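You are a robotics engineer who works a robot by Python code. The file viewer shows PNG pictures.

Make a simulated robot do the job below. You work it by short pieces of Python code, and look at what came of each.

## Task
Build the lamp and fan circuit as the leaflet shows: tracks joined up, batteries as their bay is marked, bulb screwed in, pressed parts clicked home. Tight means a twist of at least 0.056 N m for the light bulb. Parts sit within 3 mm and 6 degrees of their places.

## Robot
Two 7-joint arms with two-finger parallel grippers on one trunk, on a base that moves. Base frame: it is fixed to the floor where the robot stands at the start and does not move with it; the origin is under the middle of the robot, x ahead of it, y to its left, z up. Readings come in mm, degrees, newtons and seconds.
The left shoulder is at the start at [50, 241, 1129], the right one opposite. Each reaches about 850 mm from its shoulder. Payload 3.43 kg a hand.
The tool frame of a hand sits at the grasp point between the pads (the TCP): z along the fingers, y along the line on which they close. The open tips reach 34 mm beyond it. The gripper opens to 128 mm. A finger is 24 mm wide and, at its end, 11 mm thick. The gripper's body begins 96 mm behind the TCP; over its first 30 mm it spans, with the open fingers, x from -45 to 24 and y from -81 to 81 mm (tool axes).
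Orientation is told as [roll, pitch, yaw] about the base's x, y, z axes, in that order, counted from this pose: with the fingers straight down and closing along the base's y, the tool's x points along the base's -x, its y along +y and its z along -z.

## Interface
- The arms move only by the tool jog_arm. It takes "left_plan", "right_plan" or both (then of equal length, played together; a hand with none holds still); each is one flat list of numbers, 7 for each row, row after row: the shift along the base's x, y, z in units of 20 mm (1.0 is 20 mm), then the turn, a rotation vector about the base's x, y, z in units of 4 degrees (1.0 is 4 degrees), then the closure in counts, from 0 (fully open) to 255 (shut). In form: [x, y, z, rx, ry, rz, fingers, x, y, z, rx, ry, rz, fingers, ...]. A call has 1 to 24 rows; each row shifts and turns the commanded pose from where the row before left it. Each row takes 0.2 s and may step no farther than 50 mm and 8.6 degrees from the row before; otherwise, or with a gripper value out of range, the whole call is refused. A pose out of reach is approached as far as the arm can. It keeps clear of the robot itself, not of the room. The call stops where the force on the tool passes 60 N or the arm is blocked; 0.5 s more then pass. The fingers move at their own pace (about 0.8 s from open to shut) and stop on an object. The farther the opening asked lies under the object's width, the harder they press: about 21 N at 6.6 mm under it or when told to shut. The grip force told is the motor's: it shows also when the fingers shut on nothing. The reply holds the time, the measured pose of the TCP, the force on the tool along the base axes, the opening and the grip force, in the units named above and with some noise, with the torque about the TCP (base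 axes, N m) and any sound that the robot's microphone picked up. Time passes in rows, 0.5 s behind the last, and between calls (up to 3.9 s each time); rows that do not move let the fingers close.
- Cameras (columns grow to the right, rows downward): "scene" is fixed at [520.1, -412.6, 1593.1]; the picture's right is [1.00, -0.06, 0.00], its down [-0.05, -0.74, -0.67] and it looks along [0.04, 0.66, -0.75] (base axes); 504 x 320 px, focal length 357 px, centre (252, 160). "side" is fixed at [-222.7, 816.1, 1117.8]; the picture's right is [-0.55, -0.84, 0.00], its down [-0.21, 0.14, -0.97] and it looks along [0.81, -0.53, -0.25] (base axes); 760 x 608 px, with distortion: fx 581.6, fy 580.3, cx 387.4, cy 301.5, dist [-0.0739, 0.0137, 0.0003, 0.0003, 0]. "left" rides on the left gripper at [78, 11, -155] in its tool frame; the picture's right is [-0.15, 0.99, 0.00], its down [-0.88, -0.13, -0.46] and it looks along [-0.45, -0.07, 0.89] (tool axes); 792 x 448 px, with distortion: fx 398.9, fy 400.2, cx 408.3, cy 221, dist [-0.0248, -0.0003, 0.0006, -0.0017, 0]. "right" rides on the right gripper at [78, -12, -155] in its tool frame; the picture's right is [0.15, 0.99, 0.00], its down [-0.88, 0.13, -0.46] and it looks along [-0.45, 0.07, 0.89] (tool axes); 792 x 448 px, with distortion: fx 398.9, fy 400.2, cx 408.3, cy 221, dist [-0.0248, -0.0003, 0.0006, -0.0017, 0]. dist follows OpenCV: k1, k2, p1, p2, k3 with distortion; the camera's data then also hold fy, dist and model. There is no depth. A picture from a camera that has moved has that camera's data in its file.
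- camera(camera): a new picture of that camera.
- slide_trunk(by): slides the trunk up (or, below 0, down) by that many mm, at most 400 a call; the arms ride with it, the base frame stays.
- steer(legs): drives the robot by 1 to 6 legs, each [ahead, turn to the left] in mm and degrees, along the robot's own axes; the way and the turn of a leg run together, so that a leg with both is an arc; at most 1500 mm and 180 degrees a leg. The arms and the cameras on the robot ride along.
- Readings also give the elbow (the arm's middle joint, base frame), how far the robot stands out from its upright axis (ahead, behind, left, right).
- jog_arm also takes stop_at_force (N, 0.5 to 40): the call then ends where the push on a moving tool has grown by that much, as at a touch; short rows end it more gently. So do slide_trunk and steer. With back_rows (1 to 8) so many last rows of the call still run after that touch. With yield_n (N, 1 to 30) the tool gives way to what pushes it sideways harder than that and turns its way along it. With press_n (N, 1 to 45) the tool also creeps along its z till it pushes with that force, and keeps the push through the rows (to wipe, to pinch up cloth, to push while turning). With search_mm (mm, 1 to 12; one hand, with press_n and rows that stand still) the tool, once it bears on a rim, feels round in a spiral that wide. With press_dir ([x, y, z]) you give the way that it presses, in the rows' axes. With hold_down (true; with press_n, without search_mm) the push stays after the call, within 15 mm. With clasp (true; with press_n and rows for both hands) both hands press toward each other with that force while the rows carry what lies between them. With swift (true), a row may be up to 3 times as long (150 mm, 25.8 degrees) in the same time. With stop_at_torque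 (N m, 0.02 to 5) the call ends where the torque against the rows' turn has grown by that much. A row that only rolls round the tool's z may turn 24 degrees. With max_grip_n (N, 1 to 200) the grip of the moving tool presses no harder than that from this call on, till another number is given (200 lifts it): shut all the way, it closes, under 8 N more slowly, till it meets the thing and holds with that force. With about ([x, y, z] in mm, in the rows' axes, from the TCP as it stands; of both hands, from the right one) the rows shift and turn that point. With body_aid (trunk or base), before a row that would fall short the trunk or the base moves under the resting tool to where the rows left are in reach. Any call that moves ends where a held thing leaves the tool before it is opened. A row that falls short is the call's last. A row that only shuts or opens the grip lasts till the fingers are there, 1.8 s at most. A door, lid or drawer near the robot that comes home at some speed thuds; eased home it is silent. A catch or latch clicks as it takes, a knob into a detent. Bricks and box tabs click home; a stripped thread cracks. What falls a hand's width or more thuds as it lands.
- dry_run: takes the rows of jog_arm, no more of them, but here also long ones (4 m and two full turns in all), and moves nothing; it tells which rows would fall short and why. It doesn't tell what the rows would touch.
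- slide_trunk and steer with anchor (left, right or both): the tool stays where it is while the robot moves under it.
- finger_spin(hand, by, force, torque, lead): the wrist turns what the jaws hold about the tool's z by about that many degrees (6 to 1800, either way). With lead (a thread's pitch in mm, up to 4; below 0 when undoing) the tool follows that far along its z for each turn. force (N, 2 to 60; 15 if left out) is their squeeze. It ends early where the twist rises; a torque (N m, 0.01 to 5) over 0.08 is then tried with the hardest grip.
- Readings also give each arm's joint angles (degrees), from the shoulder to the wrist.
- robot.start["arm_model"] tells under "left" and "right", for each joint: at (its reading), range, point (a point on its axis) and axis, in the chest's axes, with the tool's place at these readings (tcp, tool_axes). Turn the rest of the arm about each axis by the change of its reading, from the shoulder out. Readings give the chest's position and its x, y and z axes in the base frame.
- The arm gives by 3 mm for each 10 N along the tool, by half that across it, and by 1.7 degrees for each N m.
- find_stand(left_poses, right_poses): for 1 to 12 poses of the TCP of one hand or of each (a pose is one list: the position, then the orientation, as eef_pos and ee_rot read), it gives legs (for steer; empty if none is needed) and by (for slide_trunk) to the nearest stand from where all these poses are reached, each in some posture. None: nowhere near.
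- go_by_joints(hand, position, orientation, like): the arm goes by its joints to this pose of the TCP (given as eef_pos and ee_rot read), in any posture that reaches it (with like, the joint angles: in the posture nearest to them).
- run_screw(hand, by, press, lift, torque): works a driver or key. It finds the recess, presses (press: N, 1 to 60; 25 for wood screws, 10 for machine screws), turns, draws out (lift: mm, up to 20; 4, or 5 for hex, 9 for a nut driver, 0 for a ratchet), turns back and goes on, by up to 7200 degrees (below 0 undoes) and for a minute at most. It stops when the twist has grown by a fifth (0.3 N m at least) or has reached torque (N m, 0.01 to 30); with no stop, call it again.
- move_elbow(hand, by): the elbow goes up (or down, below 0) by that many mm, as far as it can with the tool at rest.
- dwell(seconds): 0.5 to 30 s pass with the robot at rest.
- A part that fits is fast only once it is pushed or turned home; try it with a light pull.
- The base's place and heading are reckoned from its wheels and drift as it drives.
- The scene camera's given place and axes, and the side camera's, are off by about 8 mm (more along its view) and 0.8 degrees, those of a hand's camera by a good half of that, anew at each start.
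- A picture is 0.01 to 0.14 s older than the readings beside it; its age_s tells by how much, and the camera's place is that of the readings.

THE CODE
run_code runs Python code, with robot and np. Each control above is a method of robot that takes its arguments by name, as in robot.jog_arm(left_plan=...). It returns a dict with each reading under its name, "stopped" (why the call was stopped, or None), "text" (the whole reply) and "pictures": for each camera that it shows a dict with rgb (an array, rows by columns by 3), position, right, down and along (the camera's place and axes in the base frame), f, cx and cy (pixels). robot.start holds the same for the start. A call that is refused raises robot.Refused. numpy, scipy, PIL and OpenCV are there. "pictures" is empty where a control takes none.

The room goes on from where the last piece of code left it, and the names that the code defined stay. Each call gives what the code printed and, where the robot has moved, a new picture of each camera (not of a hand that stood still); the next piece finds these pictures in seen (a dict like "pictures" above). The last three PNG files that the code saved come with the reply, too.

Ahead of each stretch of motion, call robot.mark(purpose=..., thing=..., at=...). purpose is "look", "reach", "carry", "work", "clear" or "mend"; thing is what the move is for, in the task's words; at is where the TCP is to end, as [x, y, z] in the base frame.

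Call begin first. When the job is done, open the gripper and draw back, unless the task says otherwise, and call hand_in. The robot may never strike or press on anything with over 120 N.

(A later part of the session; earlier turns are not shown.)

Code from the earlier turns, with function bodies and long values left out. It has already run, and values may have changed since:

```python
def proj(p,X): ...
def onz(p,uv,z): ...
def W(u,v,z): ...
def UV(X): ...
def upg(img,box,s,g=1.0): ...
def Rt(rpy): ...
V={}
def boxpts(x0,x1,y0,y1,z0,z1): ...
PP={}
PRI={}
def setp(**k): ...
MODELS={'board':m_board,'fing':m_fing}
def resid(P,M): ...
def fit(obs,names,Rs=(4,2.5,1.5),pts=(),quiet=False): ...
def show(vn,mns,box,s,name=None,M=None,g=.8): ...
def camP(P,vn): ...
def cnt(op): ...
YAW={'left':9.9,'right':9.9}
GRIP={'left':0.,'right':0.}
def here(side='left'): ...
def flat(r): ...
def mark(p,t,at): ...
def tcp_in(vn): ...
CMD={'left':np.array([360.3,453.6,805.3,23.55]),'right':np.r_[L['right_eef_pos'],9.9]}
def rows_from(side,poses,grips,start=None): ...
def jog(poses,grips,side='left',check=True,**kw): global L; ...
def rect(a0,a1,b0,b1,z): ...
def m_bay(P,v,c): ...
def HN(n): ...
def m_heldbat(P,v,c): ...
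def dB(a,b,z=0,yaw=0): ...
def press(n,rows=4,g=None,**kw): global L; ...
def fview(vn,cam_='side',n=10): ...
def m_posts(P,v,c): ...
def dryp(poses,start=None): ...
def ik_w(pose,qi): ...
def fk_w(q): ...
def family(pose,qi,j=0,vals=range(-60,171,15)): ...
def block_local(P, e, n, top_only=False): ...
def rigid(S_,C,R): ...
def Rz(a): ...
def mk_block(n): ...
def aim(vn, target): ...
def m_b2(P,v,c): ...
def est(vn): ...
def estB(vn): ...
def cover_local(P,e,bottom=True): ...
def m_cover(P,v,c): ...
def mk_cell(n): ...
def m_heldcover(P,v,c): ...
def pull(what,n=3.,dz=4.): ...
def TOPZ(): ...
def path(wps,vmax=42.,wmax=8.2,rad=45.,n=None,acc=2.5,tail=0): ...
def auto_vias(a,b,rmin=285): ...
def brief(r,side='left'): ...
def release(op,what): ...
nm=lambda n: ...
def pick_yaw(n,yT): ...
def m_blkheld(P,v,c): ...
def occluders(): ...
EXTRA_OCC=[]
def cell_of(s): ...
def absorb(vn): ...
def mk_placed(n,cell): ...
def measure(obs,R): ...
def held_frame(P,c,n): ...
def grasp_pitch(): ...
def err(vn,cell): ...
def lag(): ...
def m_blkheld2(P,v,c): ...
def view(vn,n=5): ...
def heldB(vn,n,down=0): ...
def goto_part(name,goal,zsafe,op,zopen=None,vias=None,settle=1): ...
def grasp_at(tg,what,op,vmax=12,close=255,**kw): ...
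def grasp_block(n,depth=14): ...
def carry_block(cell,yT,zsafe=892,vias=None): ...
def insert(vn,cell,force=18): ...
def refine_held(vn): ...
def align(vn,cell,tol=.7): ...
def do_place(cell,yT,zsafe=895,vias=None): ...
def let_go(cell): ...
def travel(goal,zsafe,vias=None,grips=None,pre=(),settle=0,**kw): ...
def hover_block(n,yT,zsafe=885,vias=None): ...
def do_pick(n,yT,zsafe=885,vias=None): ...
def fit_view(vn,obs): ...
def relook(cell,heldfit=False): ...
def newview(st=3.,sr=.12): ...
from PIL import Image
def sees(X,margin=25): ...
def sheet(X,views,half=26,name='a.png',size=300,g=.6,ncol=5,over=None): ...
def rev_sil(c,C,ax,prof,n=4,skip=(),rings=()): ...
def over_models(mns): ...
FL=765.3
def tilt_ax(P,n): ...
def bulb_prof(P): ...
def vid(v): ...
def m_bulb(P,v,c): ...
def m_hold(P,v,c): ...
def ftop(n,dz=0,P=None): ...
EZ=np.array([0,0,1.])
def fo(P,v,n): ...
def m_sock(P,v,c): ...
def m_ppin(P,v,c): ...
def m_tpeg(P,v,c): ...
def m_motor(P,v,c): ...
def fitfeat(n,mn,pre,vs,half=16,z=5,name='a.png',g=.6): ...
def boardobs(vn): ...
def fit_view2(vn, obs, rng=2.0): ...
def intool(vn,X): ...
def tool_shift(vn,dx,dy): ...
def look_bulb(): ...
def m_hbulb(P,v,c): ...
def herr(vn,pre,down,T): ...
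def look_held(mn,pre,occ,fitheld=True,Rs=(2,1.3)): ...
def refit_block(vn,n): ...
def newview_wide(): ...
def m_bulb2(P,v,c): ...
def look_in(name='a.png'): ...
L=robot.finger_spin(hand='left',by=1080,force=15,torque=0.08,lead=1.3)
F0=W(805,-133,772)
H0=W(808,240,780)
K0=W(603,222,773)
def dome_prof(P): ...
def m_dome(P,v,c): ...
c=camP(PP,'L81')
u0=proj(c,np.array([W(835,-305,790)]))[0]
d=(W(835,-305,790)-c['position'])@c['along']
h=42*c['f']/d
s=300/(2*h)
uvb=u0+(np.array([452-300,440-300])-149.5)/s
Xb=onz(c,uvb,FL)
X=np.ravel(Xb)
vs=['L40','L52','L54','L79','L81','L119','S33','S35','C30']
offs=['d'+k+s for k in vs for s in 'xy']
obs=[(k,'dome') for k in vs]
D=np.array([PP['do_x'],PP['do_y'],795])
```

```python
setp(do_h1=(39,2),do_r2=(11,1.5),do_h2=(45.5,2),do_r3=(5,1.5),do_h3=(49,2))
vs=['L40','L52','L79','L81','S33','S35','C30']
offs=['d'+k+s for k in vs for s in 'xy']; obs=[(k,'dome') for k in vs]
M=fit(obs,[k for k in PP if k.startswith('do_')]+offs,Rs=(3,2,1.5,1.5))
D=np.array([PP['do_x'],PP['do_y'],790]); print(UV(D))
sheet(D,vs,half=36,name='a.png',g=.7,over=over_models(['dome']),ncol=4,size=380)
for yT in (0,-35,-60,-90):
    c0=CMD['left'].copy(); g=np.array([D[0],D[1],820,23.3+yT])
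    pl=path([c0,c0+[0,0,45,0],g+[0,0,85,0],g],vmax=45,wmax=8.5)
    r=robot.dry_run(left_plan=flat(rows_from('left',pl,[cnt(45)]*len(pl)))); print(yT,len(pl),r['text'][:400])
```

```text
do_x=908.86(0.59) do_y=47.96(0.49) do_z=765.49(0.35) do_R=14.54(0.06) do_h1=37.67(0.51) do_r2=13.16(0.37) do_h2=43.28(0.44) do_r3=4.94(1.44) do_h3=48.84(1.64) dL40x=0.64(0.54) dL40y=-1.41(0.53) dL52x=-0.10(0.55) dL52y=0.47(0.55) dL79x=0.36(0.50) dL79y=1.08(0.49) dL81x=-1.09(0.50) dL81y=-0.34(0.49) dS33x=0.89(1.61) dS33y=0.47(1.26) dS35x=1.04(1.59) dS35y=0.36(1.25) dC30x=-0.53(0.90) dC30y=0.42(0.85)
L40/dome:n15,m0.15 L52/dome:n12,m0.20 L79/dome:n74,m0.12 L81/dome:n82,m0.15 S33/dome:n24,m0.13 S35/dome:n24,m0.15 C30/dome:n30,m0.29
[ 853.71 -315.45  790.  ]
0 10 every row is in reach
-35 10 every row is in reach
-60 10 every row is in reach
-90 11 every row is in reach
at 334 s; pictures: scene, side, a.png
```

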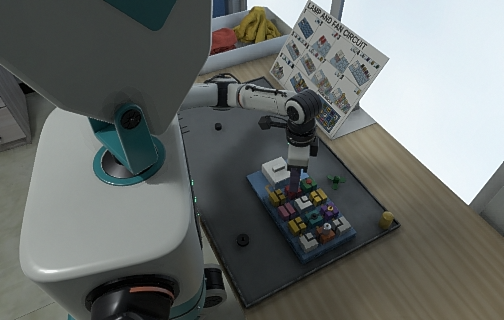

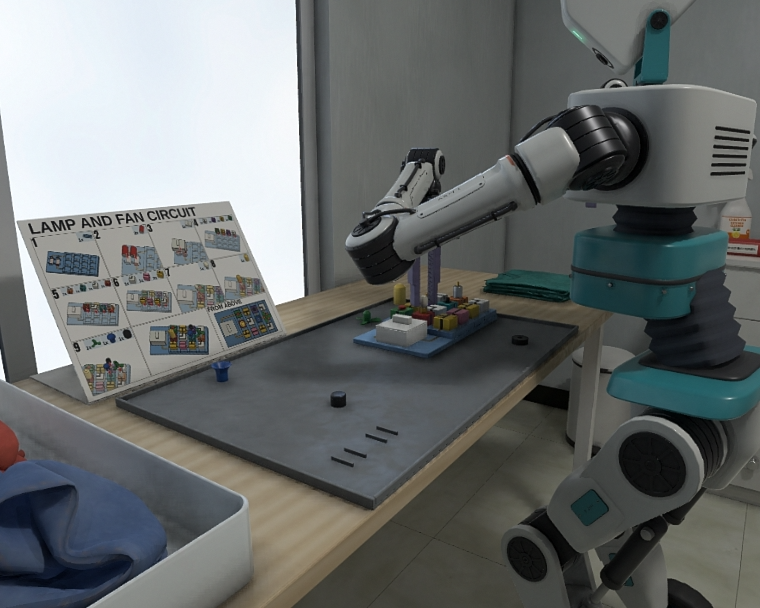

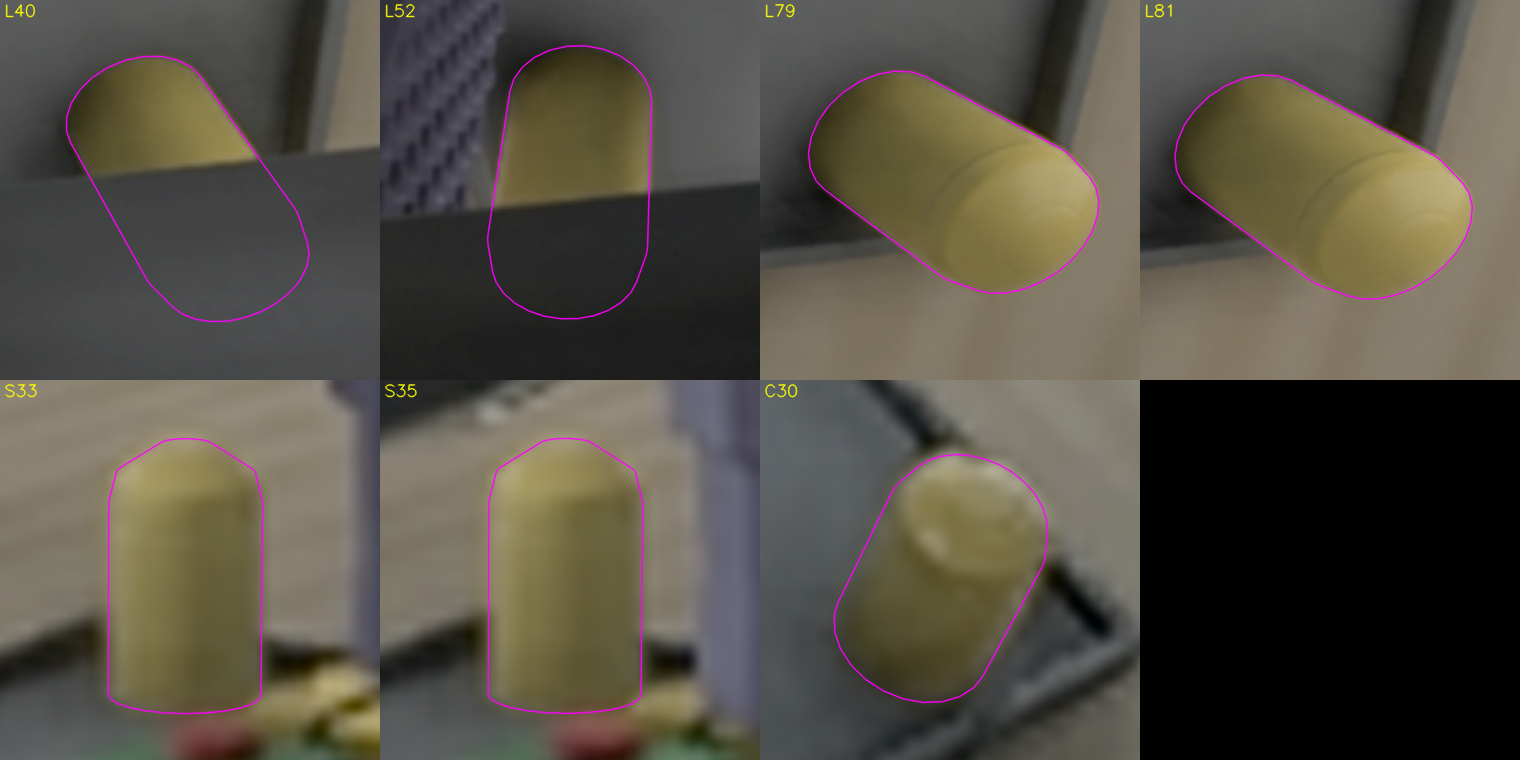

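```python
EXTRA_OCC.append(boxpts(-9,9,66,84,22,58))
goal=np.array([PP['do_x'],PP['do_y'],857,23.3-75])
goto_part('yellow dome',goal,(897,892),45,zopen=884,vias=[],settle=3)
print(L['left_elbow'])
vn=newview(); V[vn]['occ']=occluders()
fit_view2(vn,boardobs(vn))
def look_dome(vn):
    setp(**{'d'+vn+'x':(0,3),'d'+vn+'y':(0,3)})
    M=fit([(vn,'dome')],['d'+vn+'x','d'+vn+'y'],Rs=(6,3,1.5))
    X=[PP['do_x']+PP['d'+vn+'x'],PP['do_y']+PP['d'+vn+'y'],PP['do_z']]; print(vn,intool(vn,X))
    show(vn,['dome','fing'],(320,90,490,260),6,'a.png',M,.7); return intool(vn,X)
e=look_dome(vn)
```

```text
t=337.2 uv=[ 855.5 -314.7] z=857.9 yT=-74.8 rp=[-0.7, -0.6] F=[0.4, -0.6, 0.7] M=[0.0, 0.01, -0.01] op=45.0 gf=0.1 q=[84, -11, -77, 19, 76, -89, -32]    read-cmd [1.34 1.34 0.9  0.2 ]
[622.2, 136.7, 1100.5]
  view L129 [-0.77  3.6   3.06  0.1   0.05 -0.25] n 241 med 0.26
dL129x=-0.70(0.12) dL129y=1.53(0.15)
L129/dome:n52,m0.34
L129 [-0.87 -0.11 94.59]
at 337 s; pictures: scene, left, side, a.png
```

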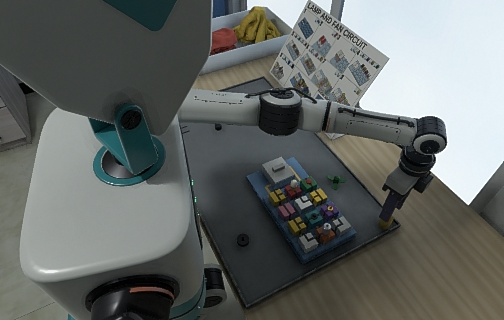

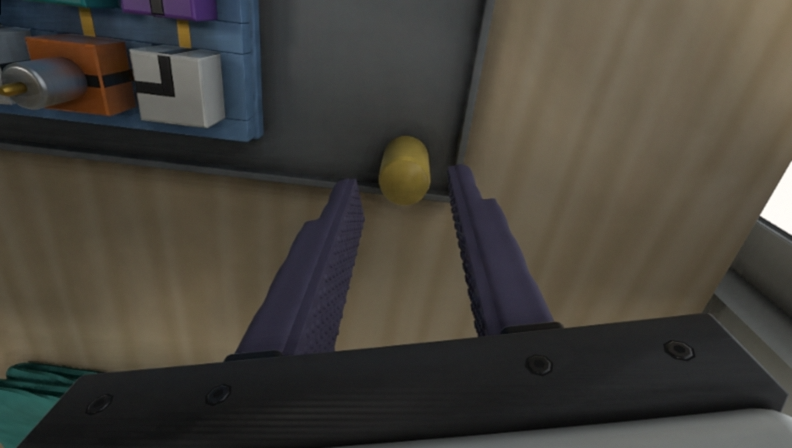

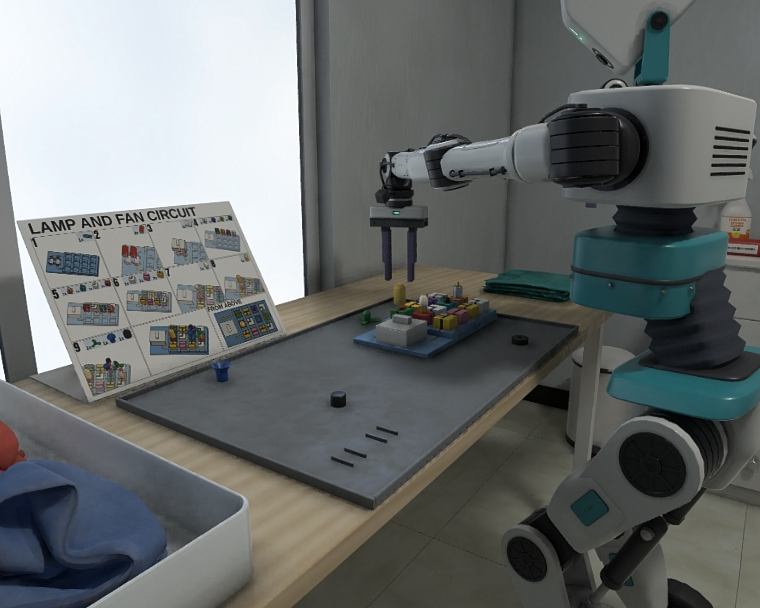

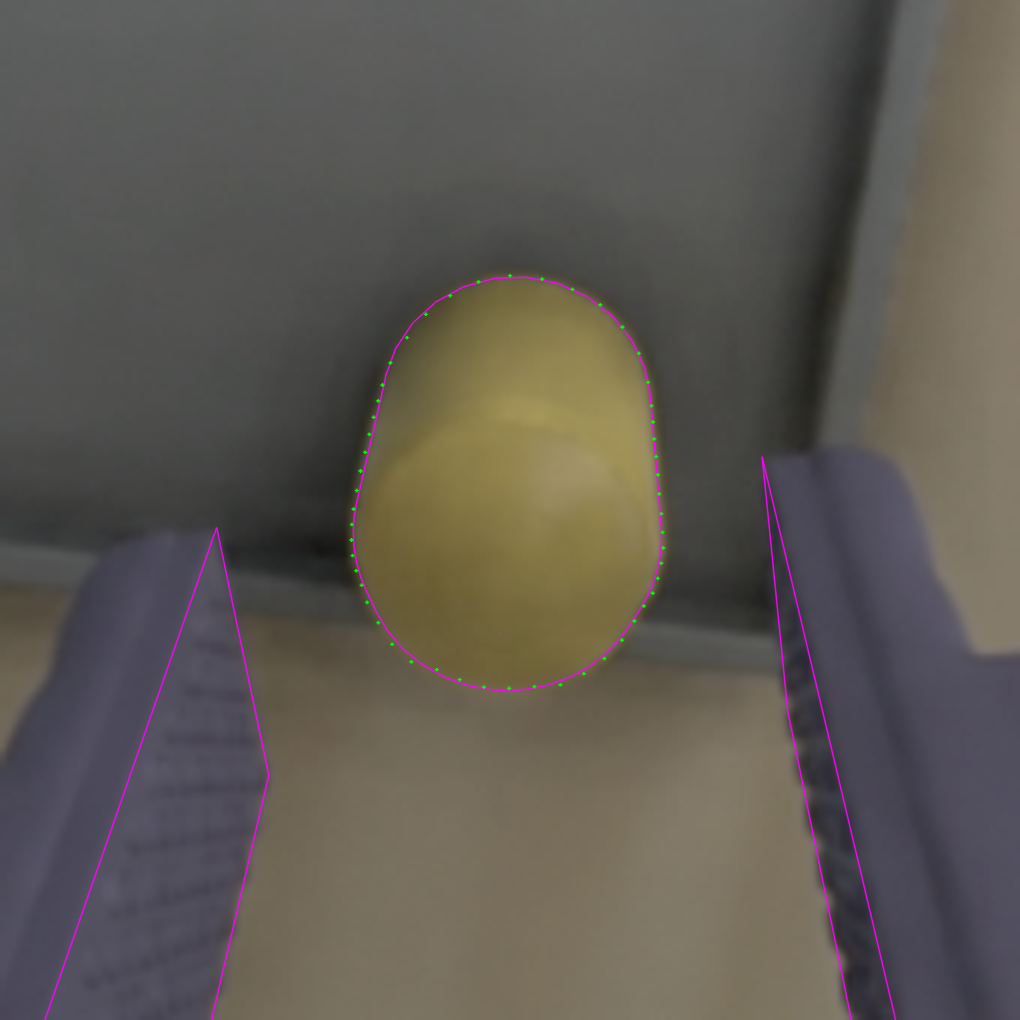

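```python
TILT=[np.zeros(2)]
_rows_from=rows_from
def rows_from(side,poses,grips,start=None):
    r=_rows_from(side,poses,grips,start)
    if side=='left' and np.any(TILT[0]):
        n=min(3,len(r)); r[:n,3:5]+=TILT[0]/4/n
    return r
def level(dr,dp):
    TILT[0]=(Rz(CMD['left'][3])@[dr,dp,0])[:2]
level(.55,.45)
g=CMD['left']+[-.2,-1.7,0,0]; g[2]=816.5
mark('reach','yellow dome',g)
pl=path([CMD['left'],g],vmax=13,acc=2,tail=1)
try: jog(np.vstack([pl,g]),[cnt(45)]*len(pl)+[255],max_grip_n=200)
finally: TILT[0]=np.zeros(2)
vn=newview(); V[vn]['occ']=occluders(); fit_view2(vn,boardobs(vn)); vd=vn
def m_hdome(P,v,c):
    C,R=held_frame(P,c,'hd'); S_=rev_sil(c,C,R[:,2],dome_prof(P),n=10,skip=[('e',0)])
    p,Rt_=c['tool']; y=((S_.mean(1)-C)@Rt_)[:,1]; bad=abs(y)>11.5; S_[bad,1]=S_[bad,0]+1e-4
    return S_
m_hdome.trim=.1; MODELS['held_dome']=m_hdome
zz=[here()[2]-FL,tcp_in(vn)[2]-FL]; print(zz)
setp(hdx=(0,1.5),hdy=(0,.2),hdz=(np.mean(zz),.8),hdrx=(0,.2),hdry=(0,1.),hdrz=(0,.01))
M=fit([(vn,'held_dome')],HN('hd'),Rs=(4,2,1.3))
show(vn,['held_dome','fing'],(320,120,490,290),6,'a.png',M,.7);
```

```text
t=339.6 uv=[ 851.7 -316.8] z=818.5 yT=-74.7 rp=[0.1, 0.1] F=[0.2, 0.4, 0.4] M=[0.02, 0.02, -0.02] op=27.7 gf=21.1 q=[82, -16, -82, 11, 79, -84, -35]    read-cmd [-1.06 -0.36  2.    0.3 ]
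  view L130 [-0.41 -0.15  4.47 -0.12  0.01 -0.06] n 187 med 0.18
[np.float64(53.200000000000045), np.float64(55.66862099877028)]
hdx=-0.79(0.27) hdy=0.02(0.15) hdz=54.40(0.73) hdrx=0.00(0.18) hdry=-0.21(0.46) hdrz=0.00(0.01)
L130/held_dome:n30,m0.14
at 340 s; pictures: scene, left, side, a.png
```

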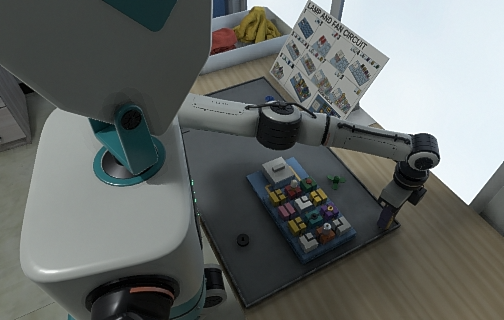

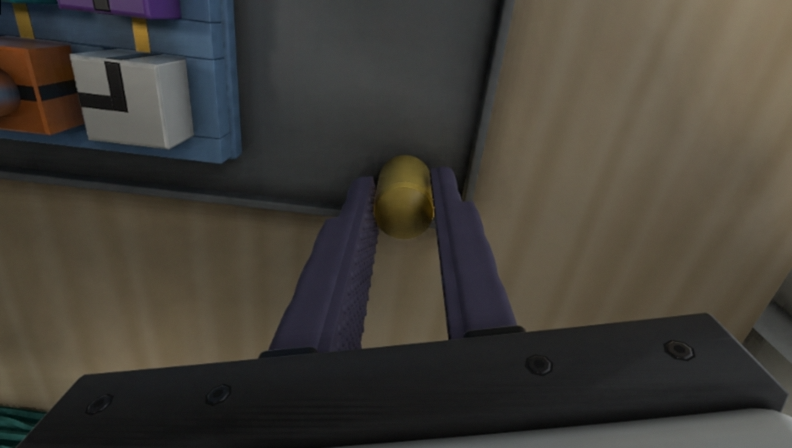

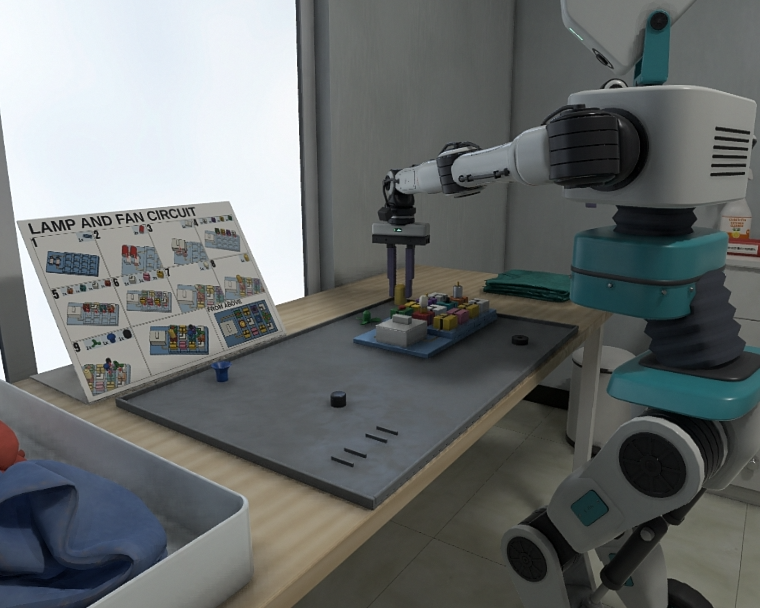

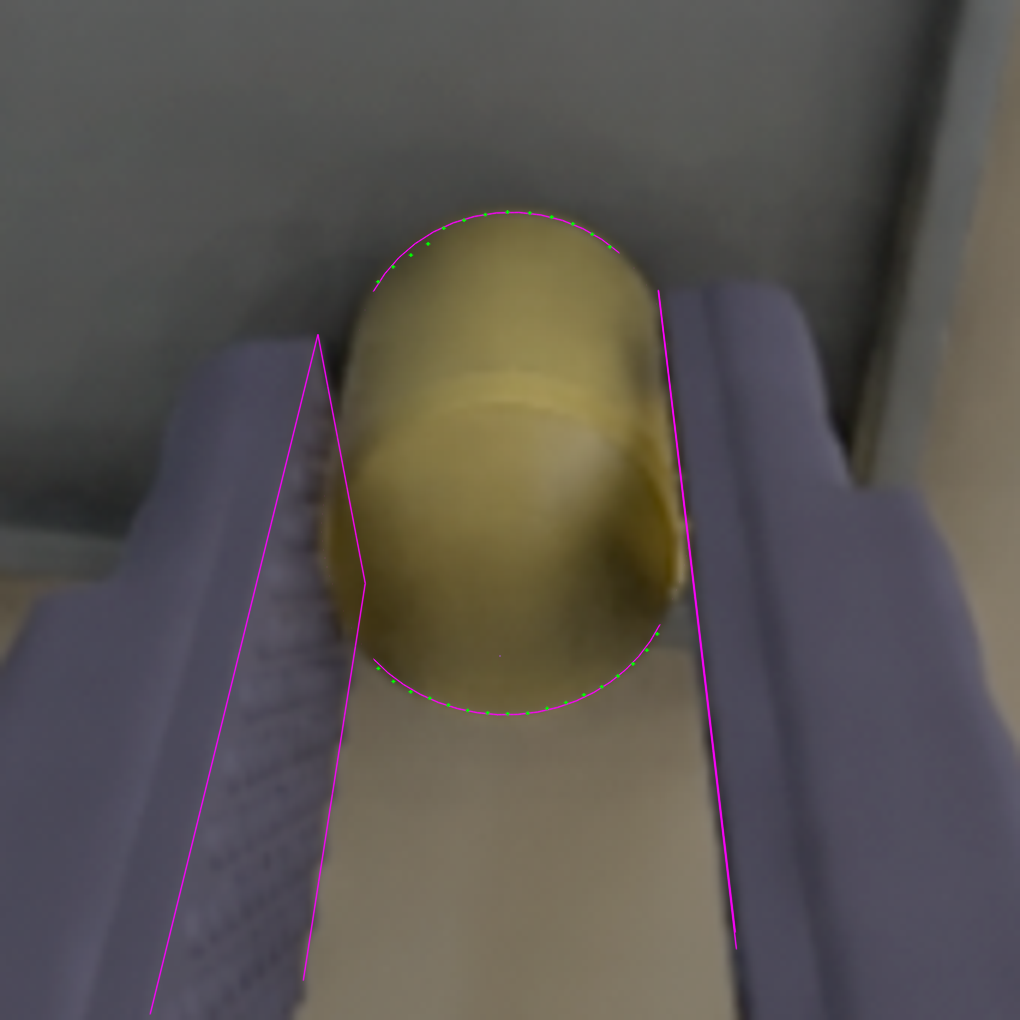

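```python
HP='hd'; T=ftop('red'); yaw=23.3-90-.2
goal=np.r_[T[:2],T[2]+34.3+6+PP['hdz'],yaw]; goal[:2]-=(Rt([0,0,yaw])@[PP['hdx'],PP['hdy'],0])[:2]; goal[:2]+=[-.3,-1.]; goal[2]-=.5
mark('carry','yellow dome',goal); travel(goal,(905,918),vias=[],settle=5)
DOCC=[boxpts(-15,15,-15,15,0,49)]
vn=look_held('held_dome','hd',DOCC); print(herr(vn,'hd',0,T))
show(vn,['held_dome','held_b2','p_red'],(330,100,490,260),6,'b.png',None,.7);
```

```text
t=343.1 uv=[ 681.4 -129.5] z=906.4 yT=-90.0 rp=[0.0, 0.1] F=[0.3, 0.5, 0.1] M=[0.0, -0.01, 0.02] op=27.7 gf=20.7 q=[80, 43, -76, 114, 87, -100, -6]    read-cmd [0.44 0.59 1.   0.2 ]
  held [-0.39 -0.03 54.14  0.03  0.71  0.  ]
  view L131 [-0.88  1.43  1.72  0.04  0.1  -0.06] n 386 med 0.13
(array([-1.51,  0.91, 41.78]), array([ 0.4, -0.8]))
at 343 s; pictures: scene, left, side, b.png
```

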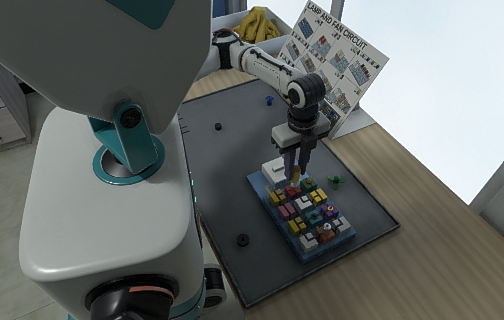

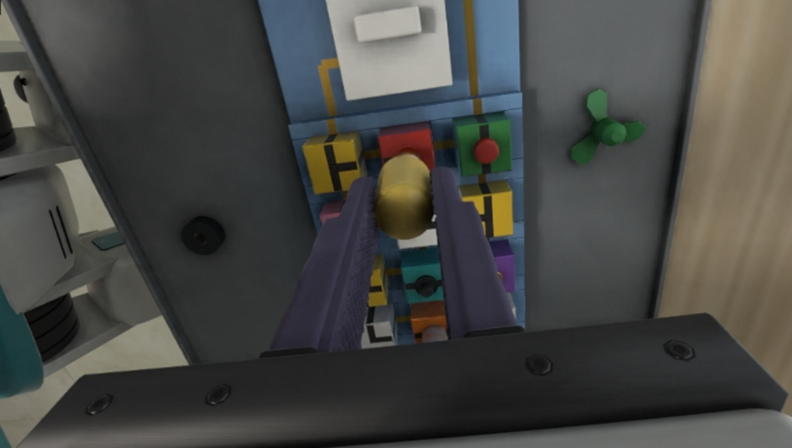

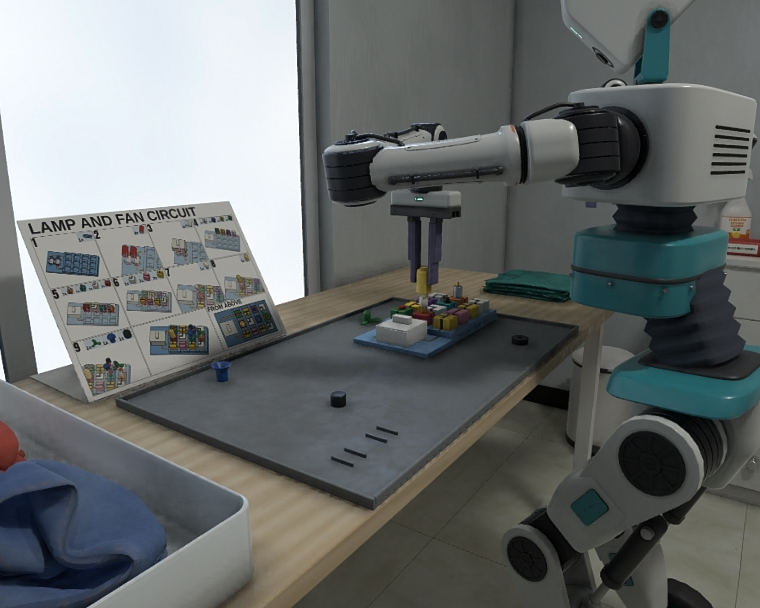

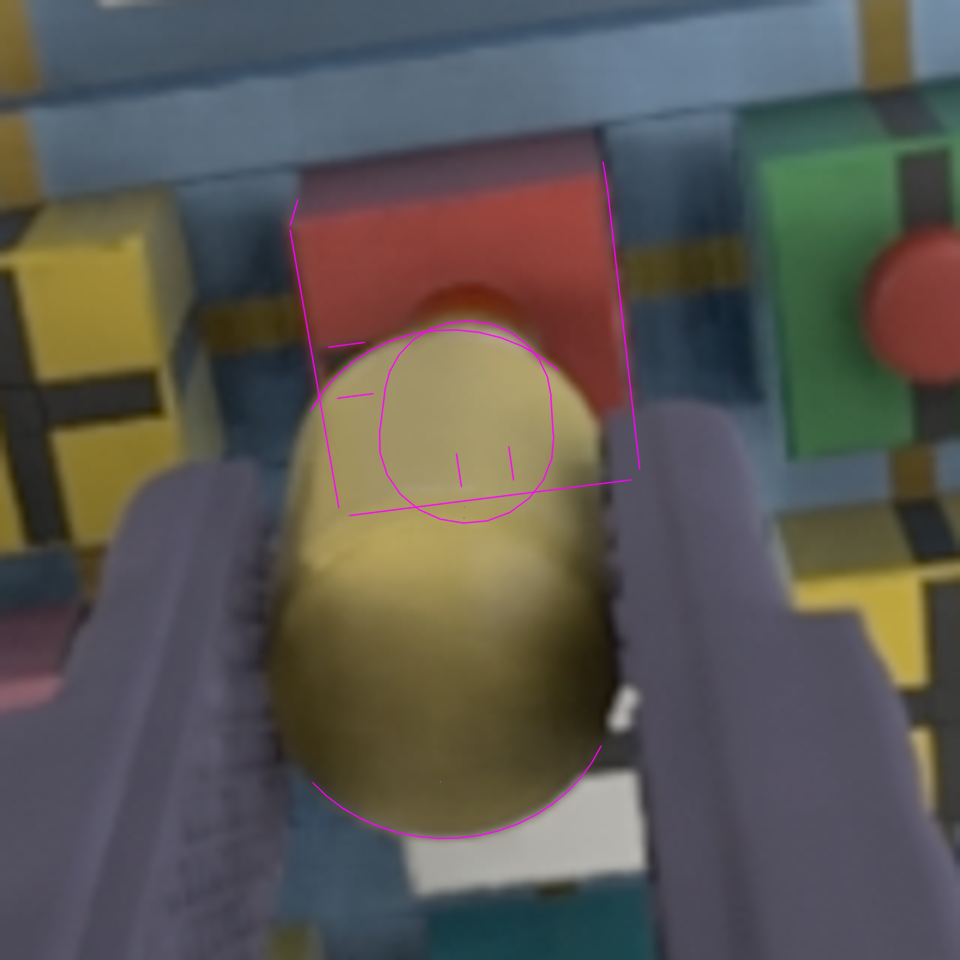

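```python
PP.update(hdx=-.6,hdz=54.3,hdry=.2,hdy=0.,hdrx=0.)
e,t=herr(vn,'hd',0,T); c1=CMD['left']+np.r_[-e[:2]*.9,0,0]
zs=[1.5,4,7,10.5,14,18,22,26,29,32,34,35.5,36.3,36.3]
mark('carry','yellow dome (over the bulb)',c1-[0,0,36.3,0])
jog([c1-[0,0,z,0] for z in zs],255,stop_at_force=4,check=False)
if L['stopped']: CMD['left'][2]=here()[2]-.5
vn=look_held('held_dome','hd',DOCC); print(herr(vn,'hd',0,T))
show(vn,['held_dome','p_red'],(330,100,490,260),6,'b.png',None,.7);
```

```text
t=346.1 uv=[ 681.4 -132.2] z=868.4 yT=-90.0 rp=[0.0, 0.1] F=[0.0, 0.1, -0.4] M=[0.02, 0.03, 0.04] op=27.7 gf=20.4 q=[76, 43, -78, 114, 82, -96, -7]    read-cmd [ 0.27 -1.25 -0.7   0.2 ]
  held [-0.61 -0.   54.27 -0.03  0.49  0.  ]
  view L132 [-0.56  0.59  0.29  0.    0.09 -0.08] n 402 med 0.13
(array([ 0.18, -0.81,  3.93]), array([ 0.35, -0.53]))
at 346 s; pictures: scene, left, side, b.png
```

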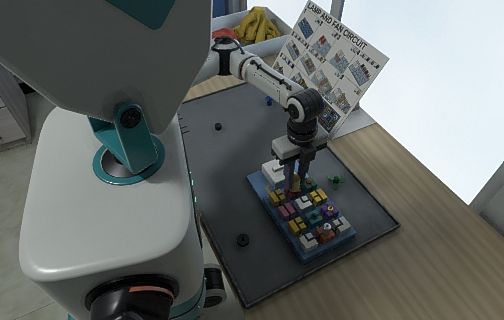

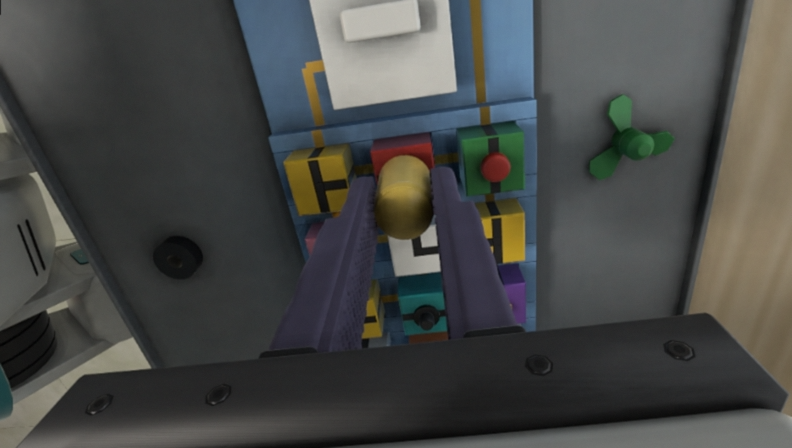

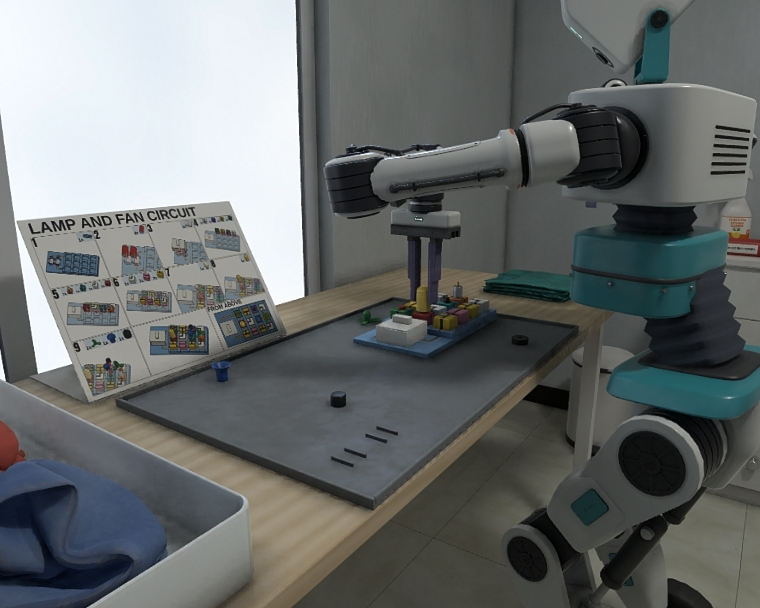

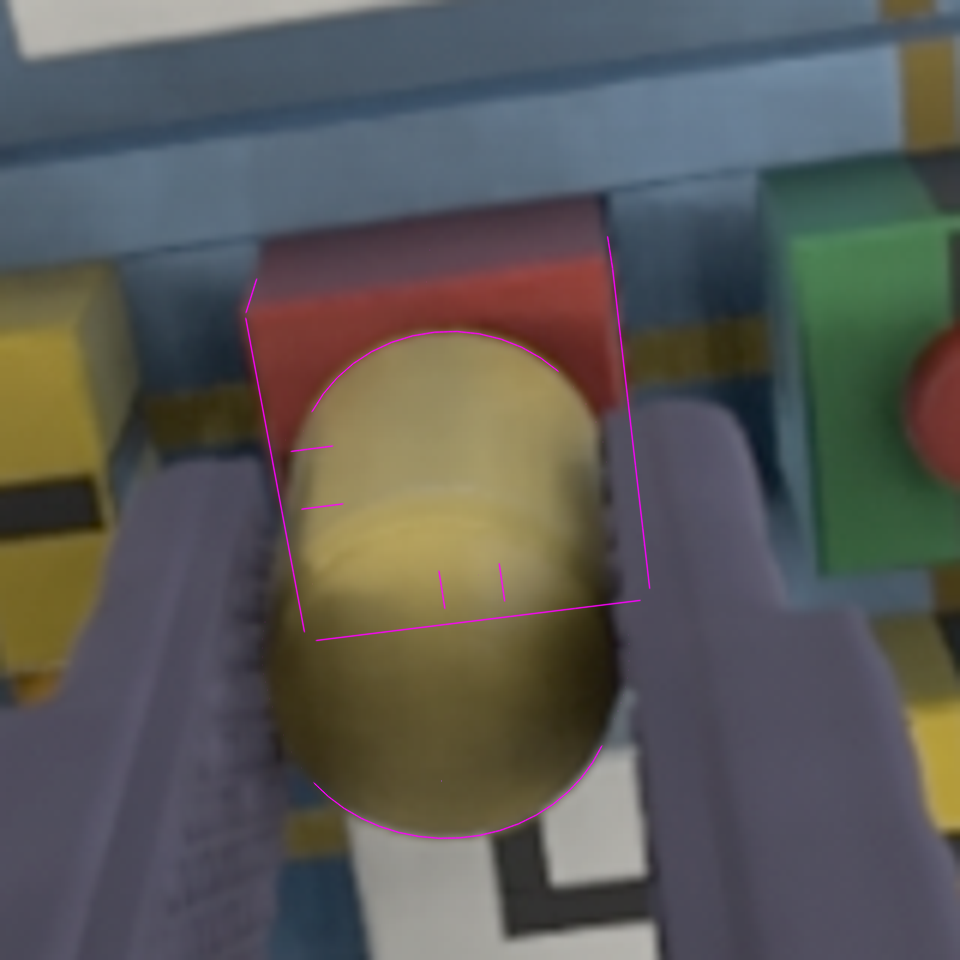

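```python
def heard(): return [l for l in L['text'].split('\n') if 'heard' in l or 'stopped' in l or 'slid' in l]
c1=CMD['left']+[-.1,.55,0,0]
mark('work','yellow dome (press home)',c1-[0,0,4,0])
jog([c1-[0,0,z,0] for z in np.arange(.8,12,1.)],255,stop_at_force=14,check=False)
print(heard())
if L['stopped']: CMD['left'][2]=here()[2]
vn=look_held('held_dome','hd',DOCC); print(herr(vn,'hd',0,T))
show(vn,['held_dome','p_red'],(330,100,490,260),6,'b.png',None,.7);
```

```text
t=348.7 uv=[ 681.8 -130.5] z=864.7 yT=-90.0 rp=[0.0, 0.0] F=[-2.0, -0.4, 13.7] M=[-0.04, 0.11, 0.0] op=27.7 gf=21.3 q=[76, 43, -78, 114, 81, -96, -8]  ['heard: snap']  read-cmd [ 0.07 -0.1   7.4   0.2 ]
['heard: snap']
  held [-0.62 -0.03 54.22 -0.    0.49  0.  ]
  view L133 [-0.28  1.26  7.01 -0.01 -0.02 -0.12] n 391 med 0.14
(array([ 0.49,  0.29, -1.1 ]), array([ 0.18, -0.44]))
at 349 s; pictures: scene, left, side, b.png
```

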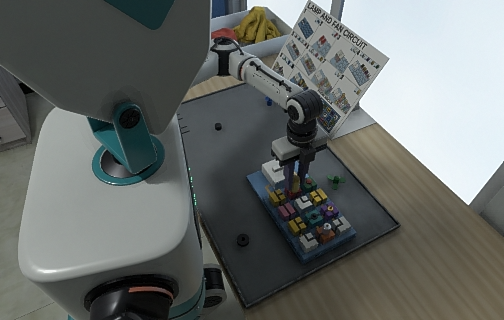

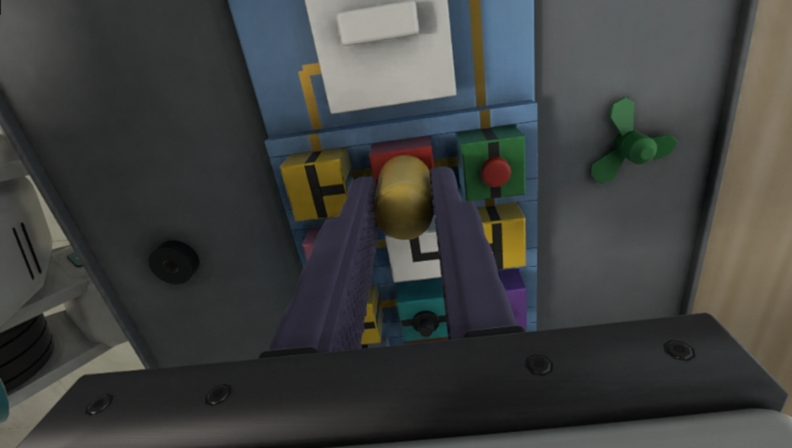

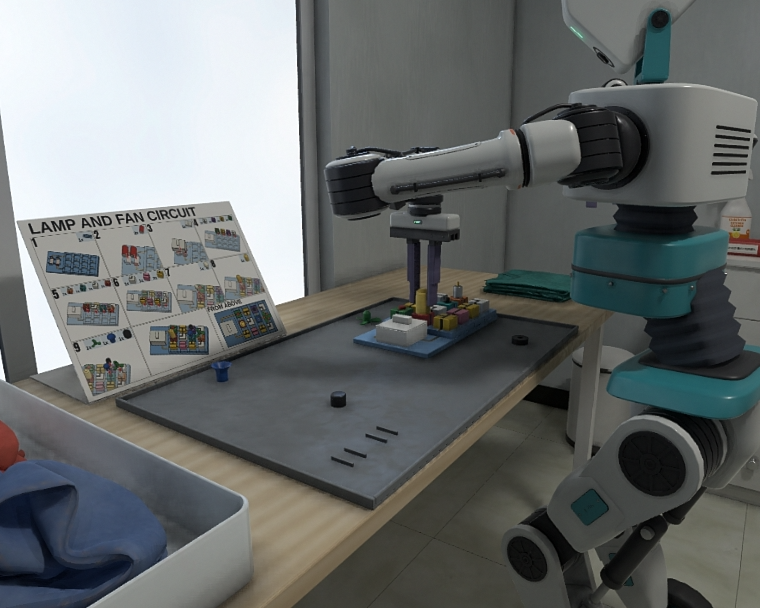

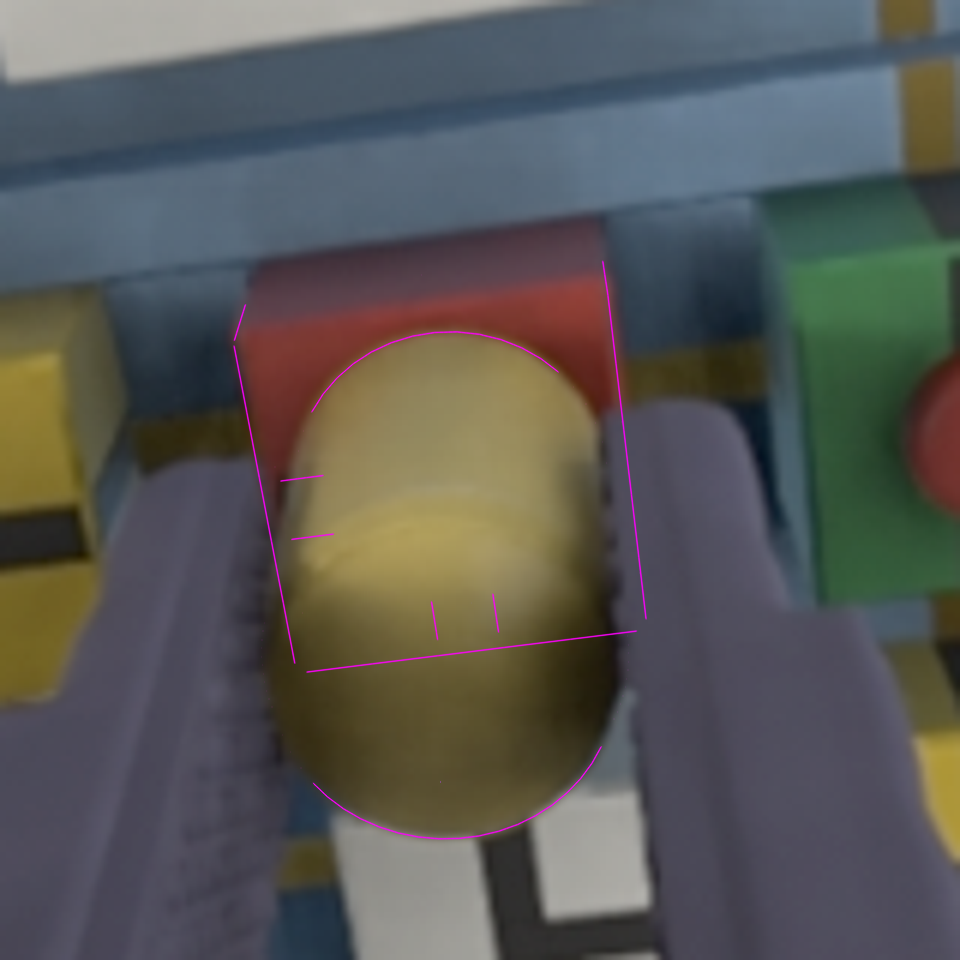

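```python
seat=here()[2]-.4; c0=CMD['left'].copy()
def block_rise(vn,n):
    k='p_'+n; old={q:PP[q] for q in PP if q.startswith(k+'_')}; oldp={q:PRI[q] for q in old}
    best=None
    for z0 in(22.2,24,26):
        PP.update(old); PP[k+'_z']=z0; PRI[k+'_z']=(23.5,3)
        for s in('_x','_y'): PRI[k+s]=(old[k+s],.25)
        M=fit([(vn,k)],[k+s for s in('_x','_y','_z','_a')],Rs=(2,1.3),quiet=True); rs=np.concatenate(resid(PP,M)); s=np.exp(-(rs/.35)**2).sum()
        if best is None or s>best[0]: best=(s,np.round([PP[k+q] for q in('_x','_y','_z','_a')],2))
    PP.update(old); PRI.update(oldp); return best
def others(vn,n): return [(a,b) for a,b in boardobs(vn) if b!='p_'+n]
print('before',block_rise(vn,'red')); v_a=vn
up=np.r_[c0[:2],seat+2.8,c0[3]]
mark('work','yellow dome (light pull to check)',up)
jog([c0+(up-c0)*t for t in(.35,.65,.85,1,1)],255,check=False)
vn=look_held('held_dome','hd',DOCC,fitheld=False); print(herr(vn,'hd',0,T)); print('after',block_rise(vn,'red'),heard())
Image.fromarray(np.hstack([np.array(upg(V[k]['rgb'],(340,110,470,240),6,.7)) for k in(v_a,vn)])).save('a.png')
```

```text
before (np.float64(6.562484245732104), array([  0.2 ,  74.94,  22.68, 179.68]))
t=349.8 uv=[ 682.4 -129.4] z=867.2 yT=-90.0 rp=[-0.2, -0.3] F=[0.3, -2.5, -0.8] M=[-0.13, -0.02, -0.03] op=27.7 gf=21.1 q=[76, 44, -78, 114, 82, -96, -8]    read-cmd [0.17 1.2  0.1  0.2 ]
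  view L134 [-0.14  1.83  0.23  0.05 -0.   -0.15] n 388 med 0.14
(array([0.55, 0.58, 1.93]), array([ 0.26, -0.14]))
after (np.float64(7.079780337175117), array([ -0.06,  75.05,  19.9 , 179.95])) []
at 350 s; pictures: scene, left, side, a.png
```

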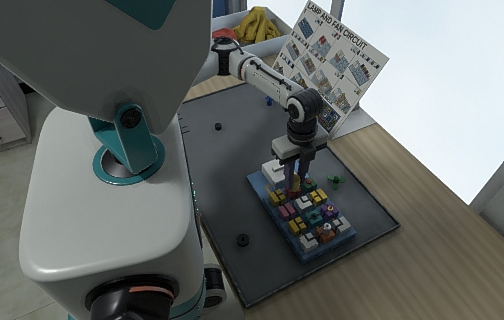

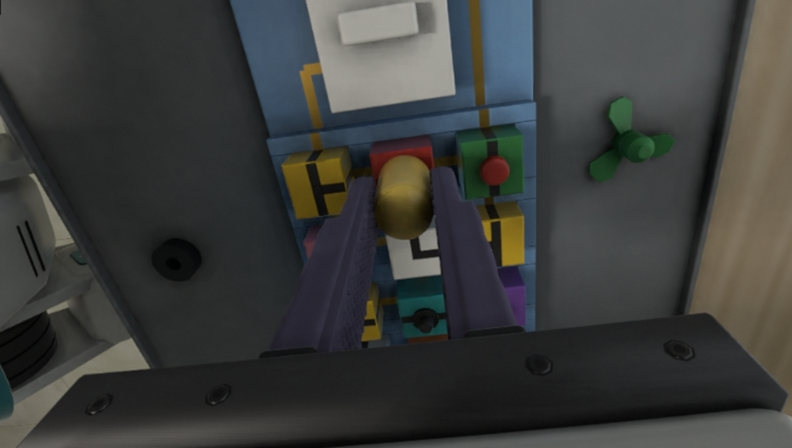

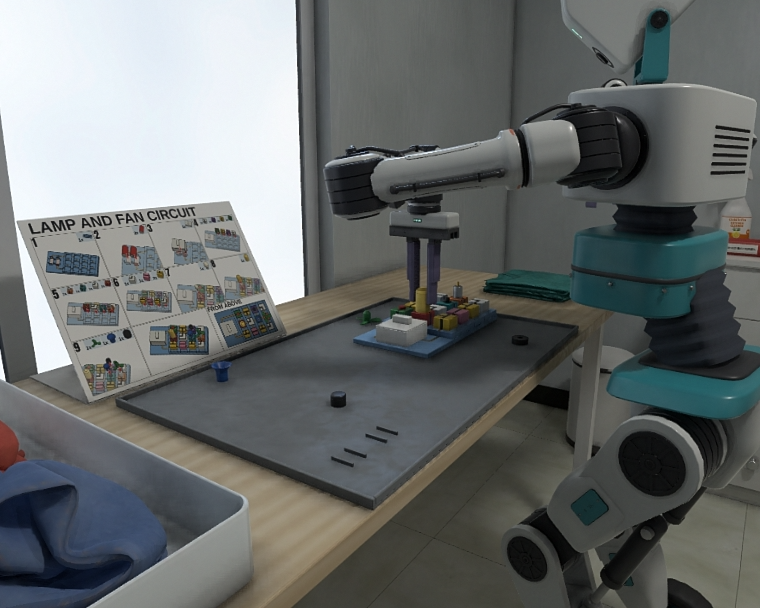

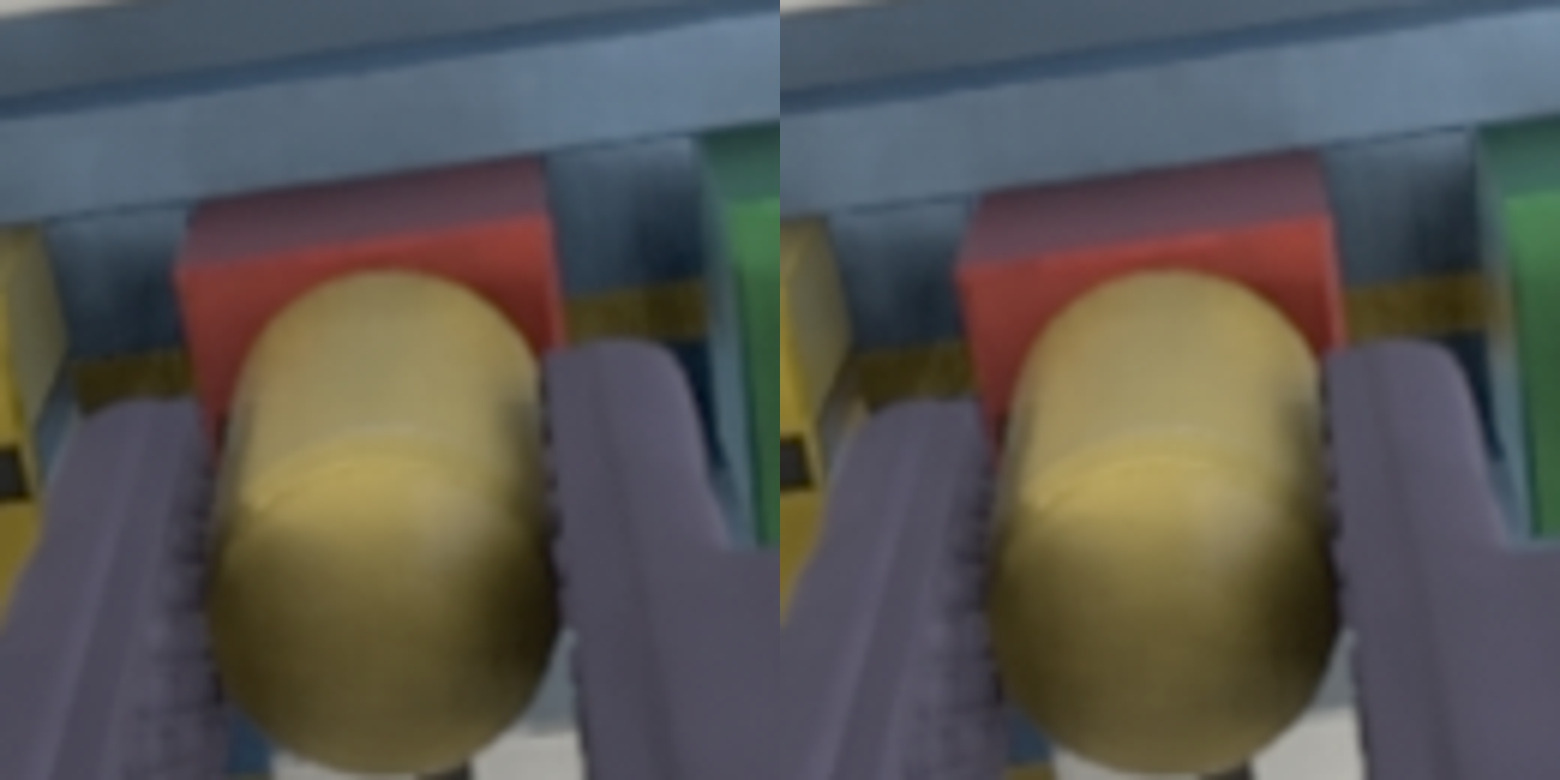

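```python
c1=CMD['left'].copy(); c1[2]=seat-1.2; c1[:2]+=[0,-.5]
mark('clear','yellow dome (set back and let go)',c1)
jog([CMD['left']+(c1-CMD['left'])*.6,c1,c1,c1],[255,255,255,cnt(40)],check=False); print(heard())
EXTRA_OCC.append(boxpts(-15,15,60,90,22,72))
vn=newview(); V[vn]['occ']=occluders(); fit_view2(vn,others(vn,'red'))
def m_dome2(P,v,c): return rev_sil(c,ftop('red',P['d2_h'],P)+[P['d2_x'],P['d2_y'],0],EZ,dome_prof(P),n=6)
m_dome2.trim=.1; MODELS['held_d2']=m_dome2; setp(d2_h=(0,2),d2_x=(0,.3),d2_y=(0,.3))
M=fit([(vn,'held_d2')],['d2_h','d2_x','d2_y'],Rs=(3,2,1.3))
show(vn,['held_d2','p_red'],(330,100,490,260),5,'c.png',M,.7)
sheet(W(603,222,773),['L13','L14','L77','L112','L113','L76','L82','S30','S35','C30'],half=20,name='a.png',g=.5)
sheet(W(808,240,780),['L1','L17','L18','L88','L89','L95','L96','S30','S35','C30'],half=30,name='b.png',g=.55)
```

```text
t=351.3 uv=[ 682.1 -131.1] z=863.7 yT=-90.0 rp=[0.0, 0.0] F=[1.0, 0.0, -0.3] M=[-0.03, -0.01, 0.0] op=39.7 gf=0.1 q=[76, 43, -78, 114, 81, -96, -8]    read-cmd [ 0.57 -0.    0.6   0.2 ]
[]
  view L135 [-0.24  1.27  1.16  0.01  0.04 -0.09] n 353 med 0.15
d2_h=-0.37(0.49) d2_x=0.32(0.08) d2_y=0.36(0.21)
L135/held_d2:n58,m0.24
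at 351 s; pictures: scene, left, side, c.png, a.png, b.png
```

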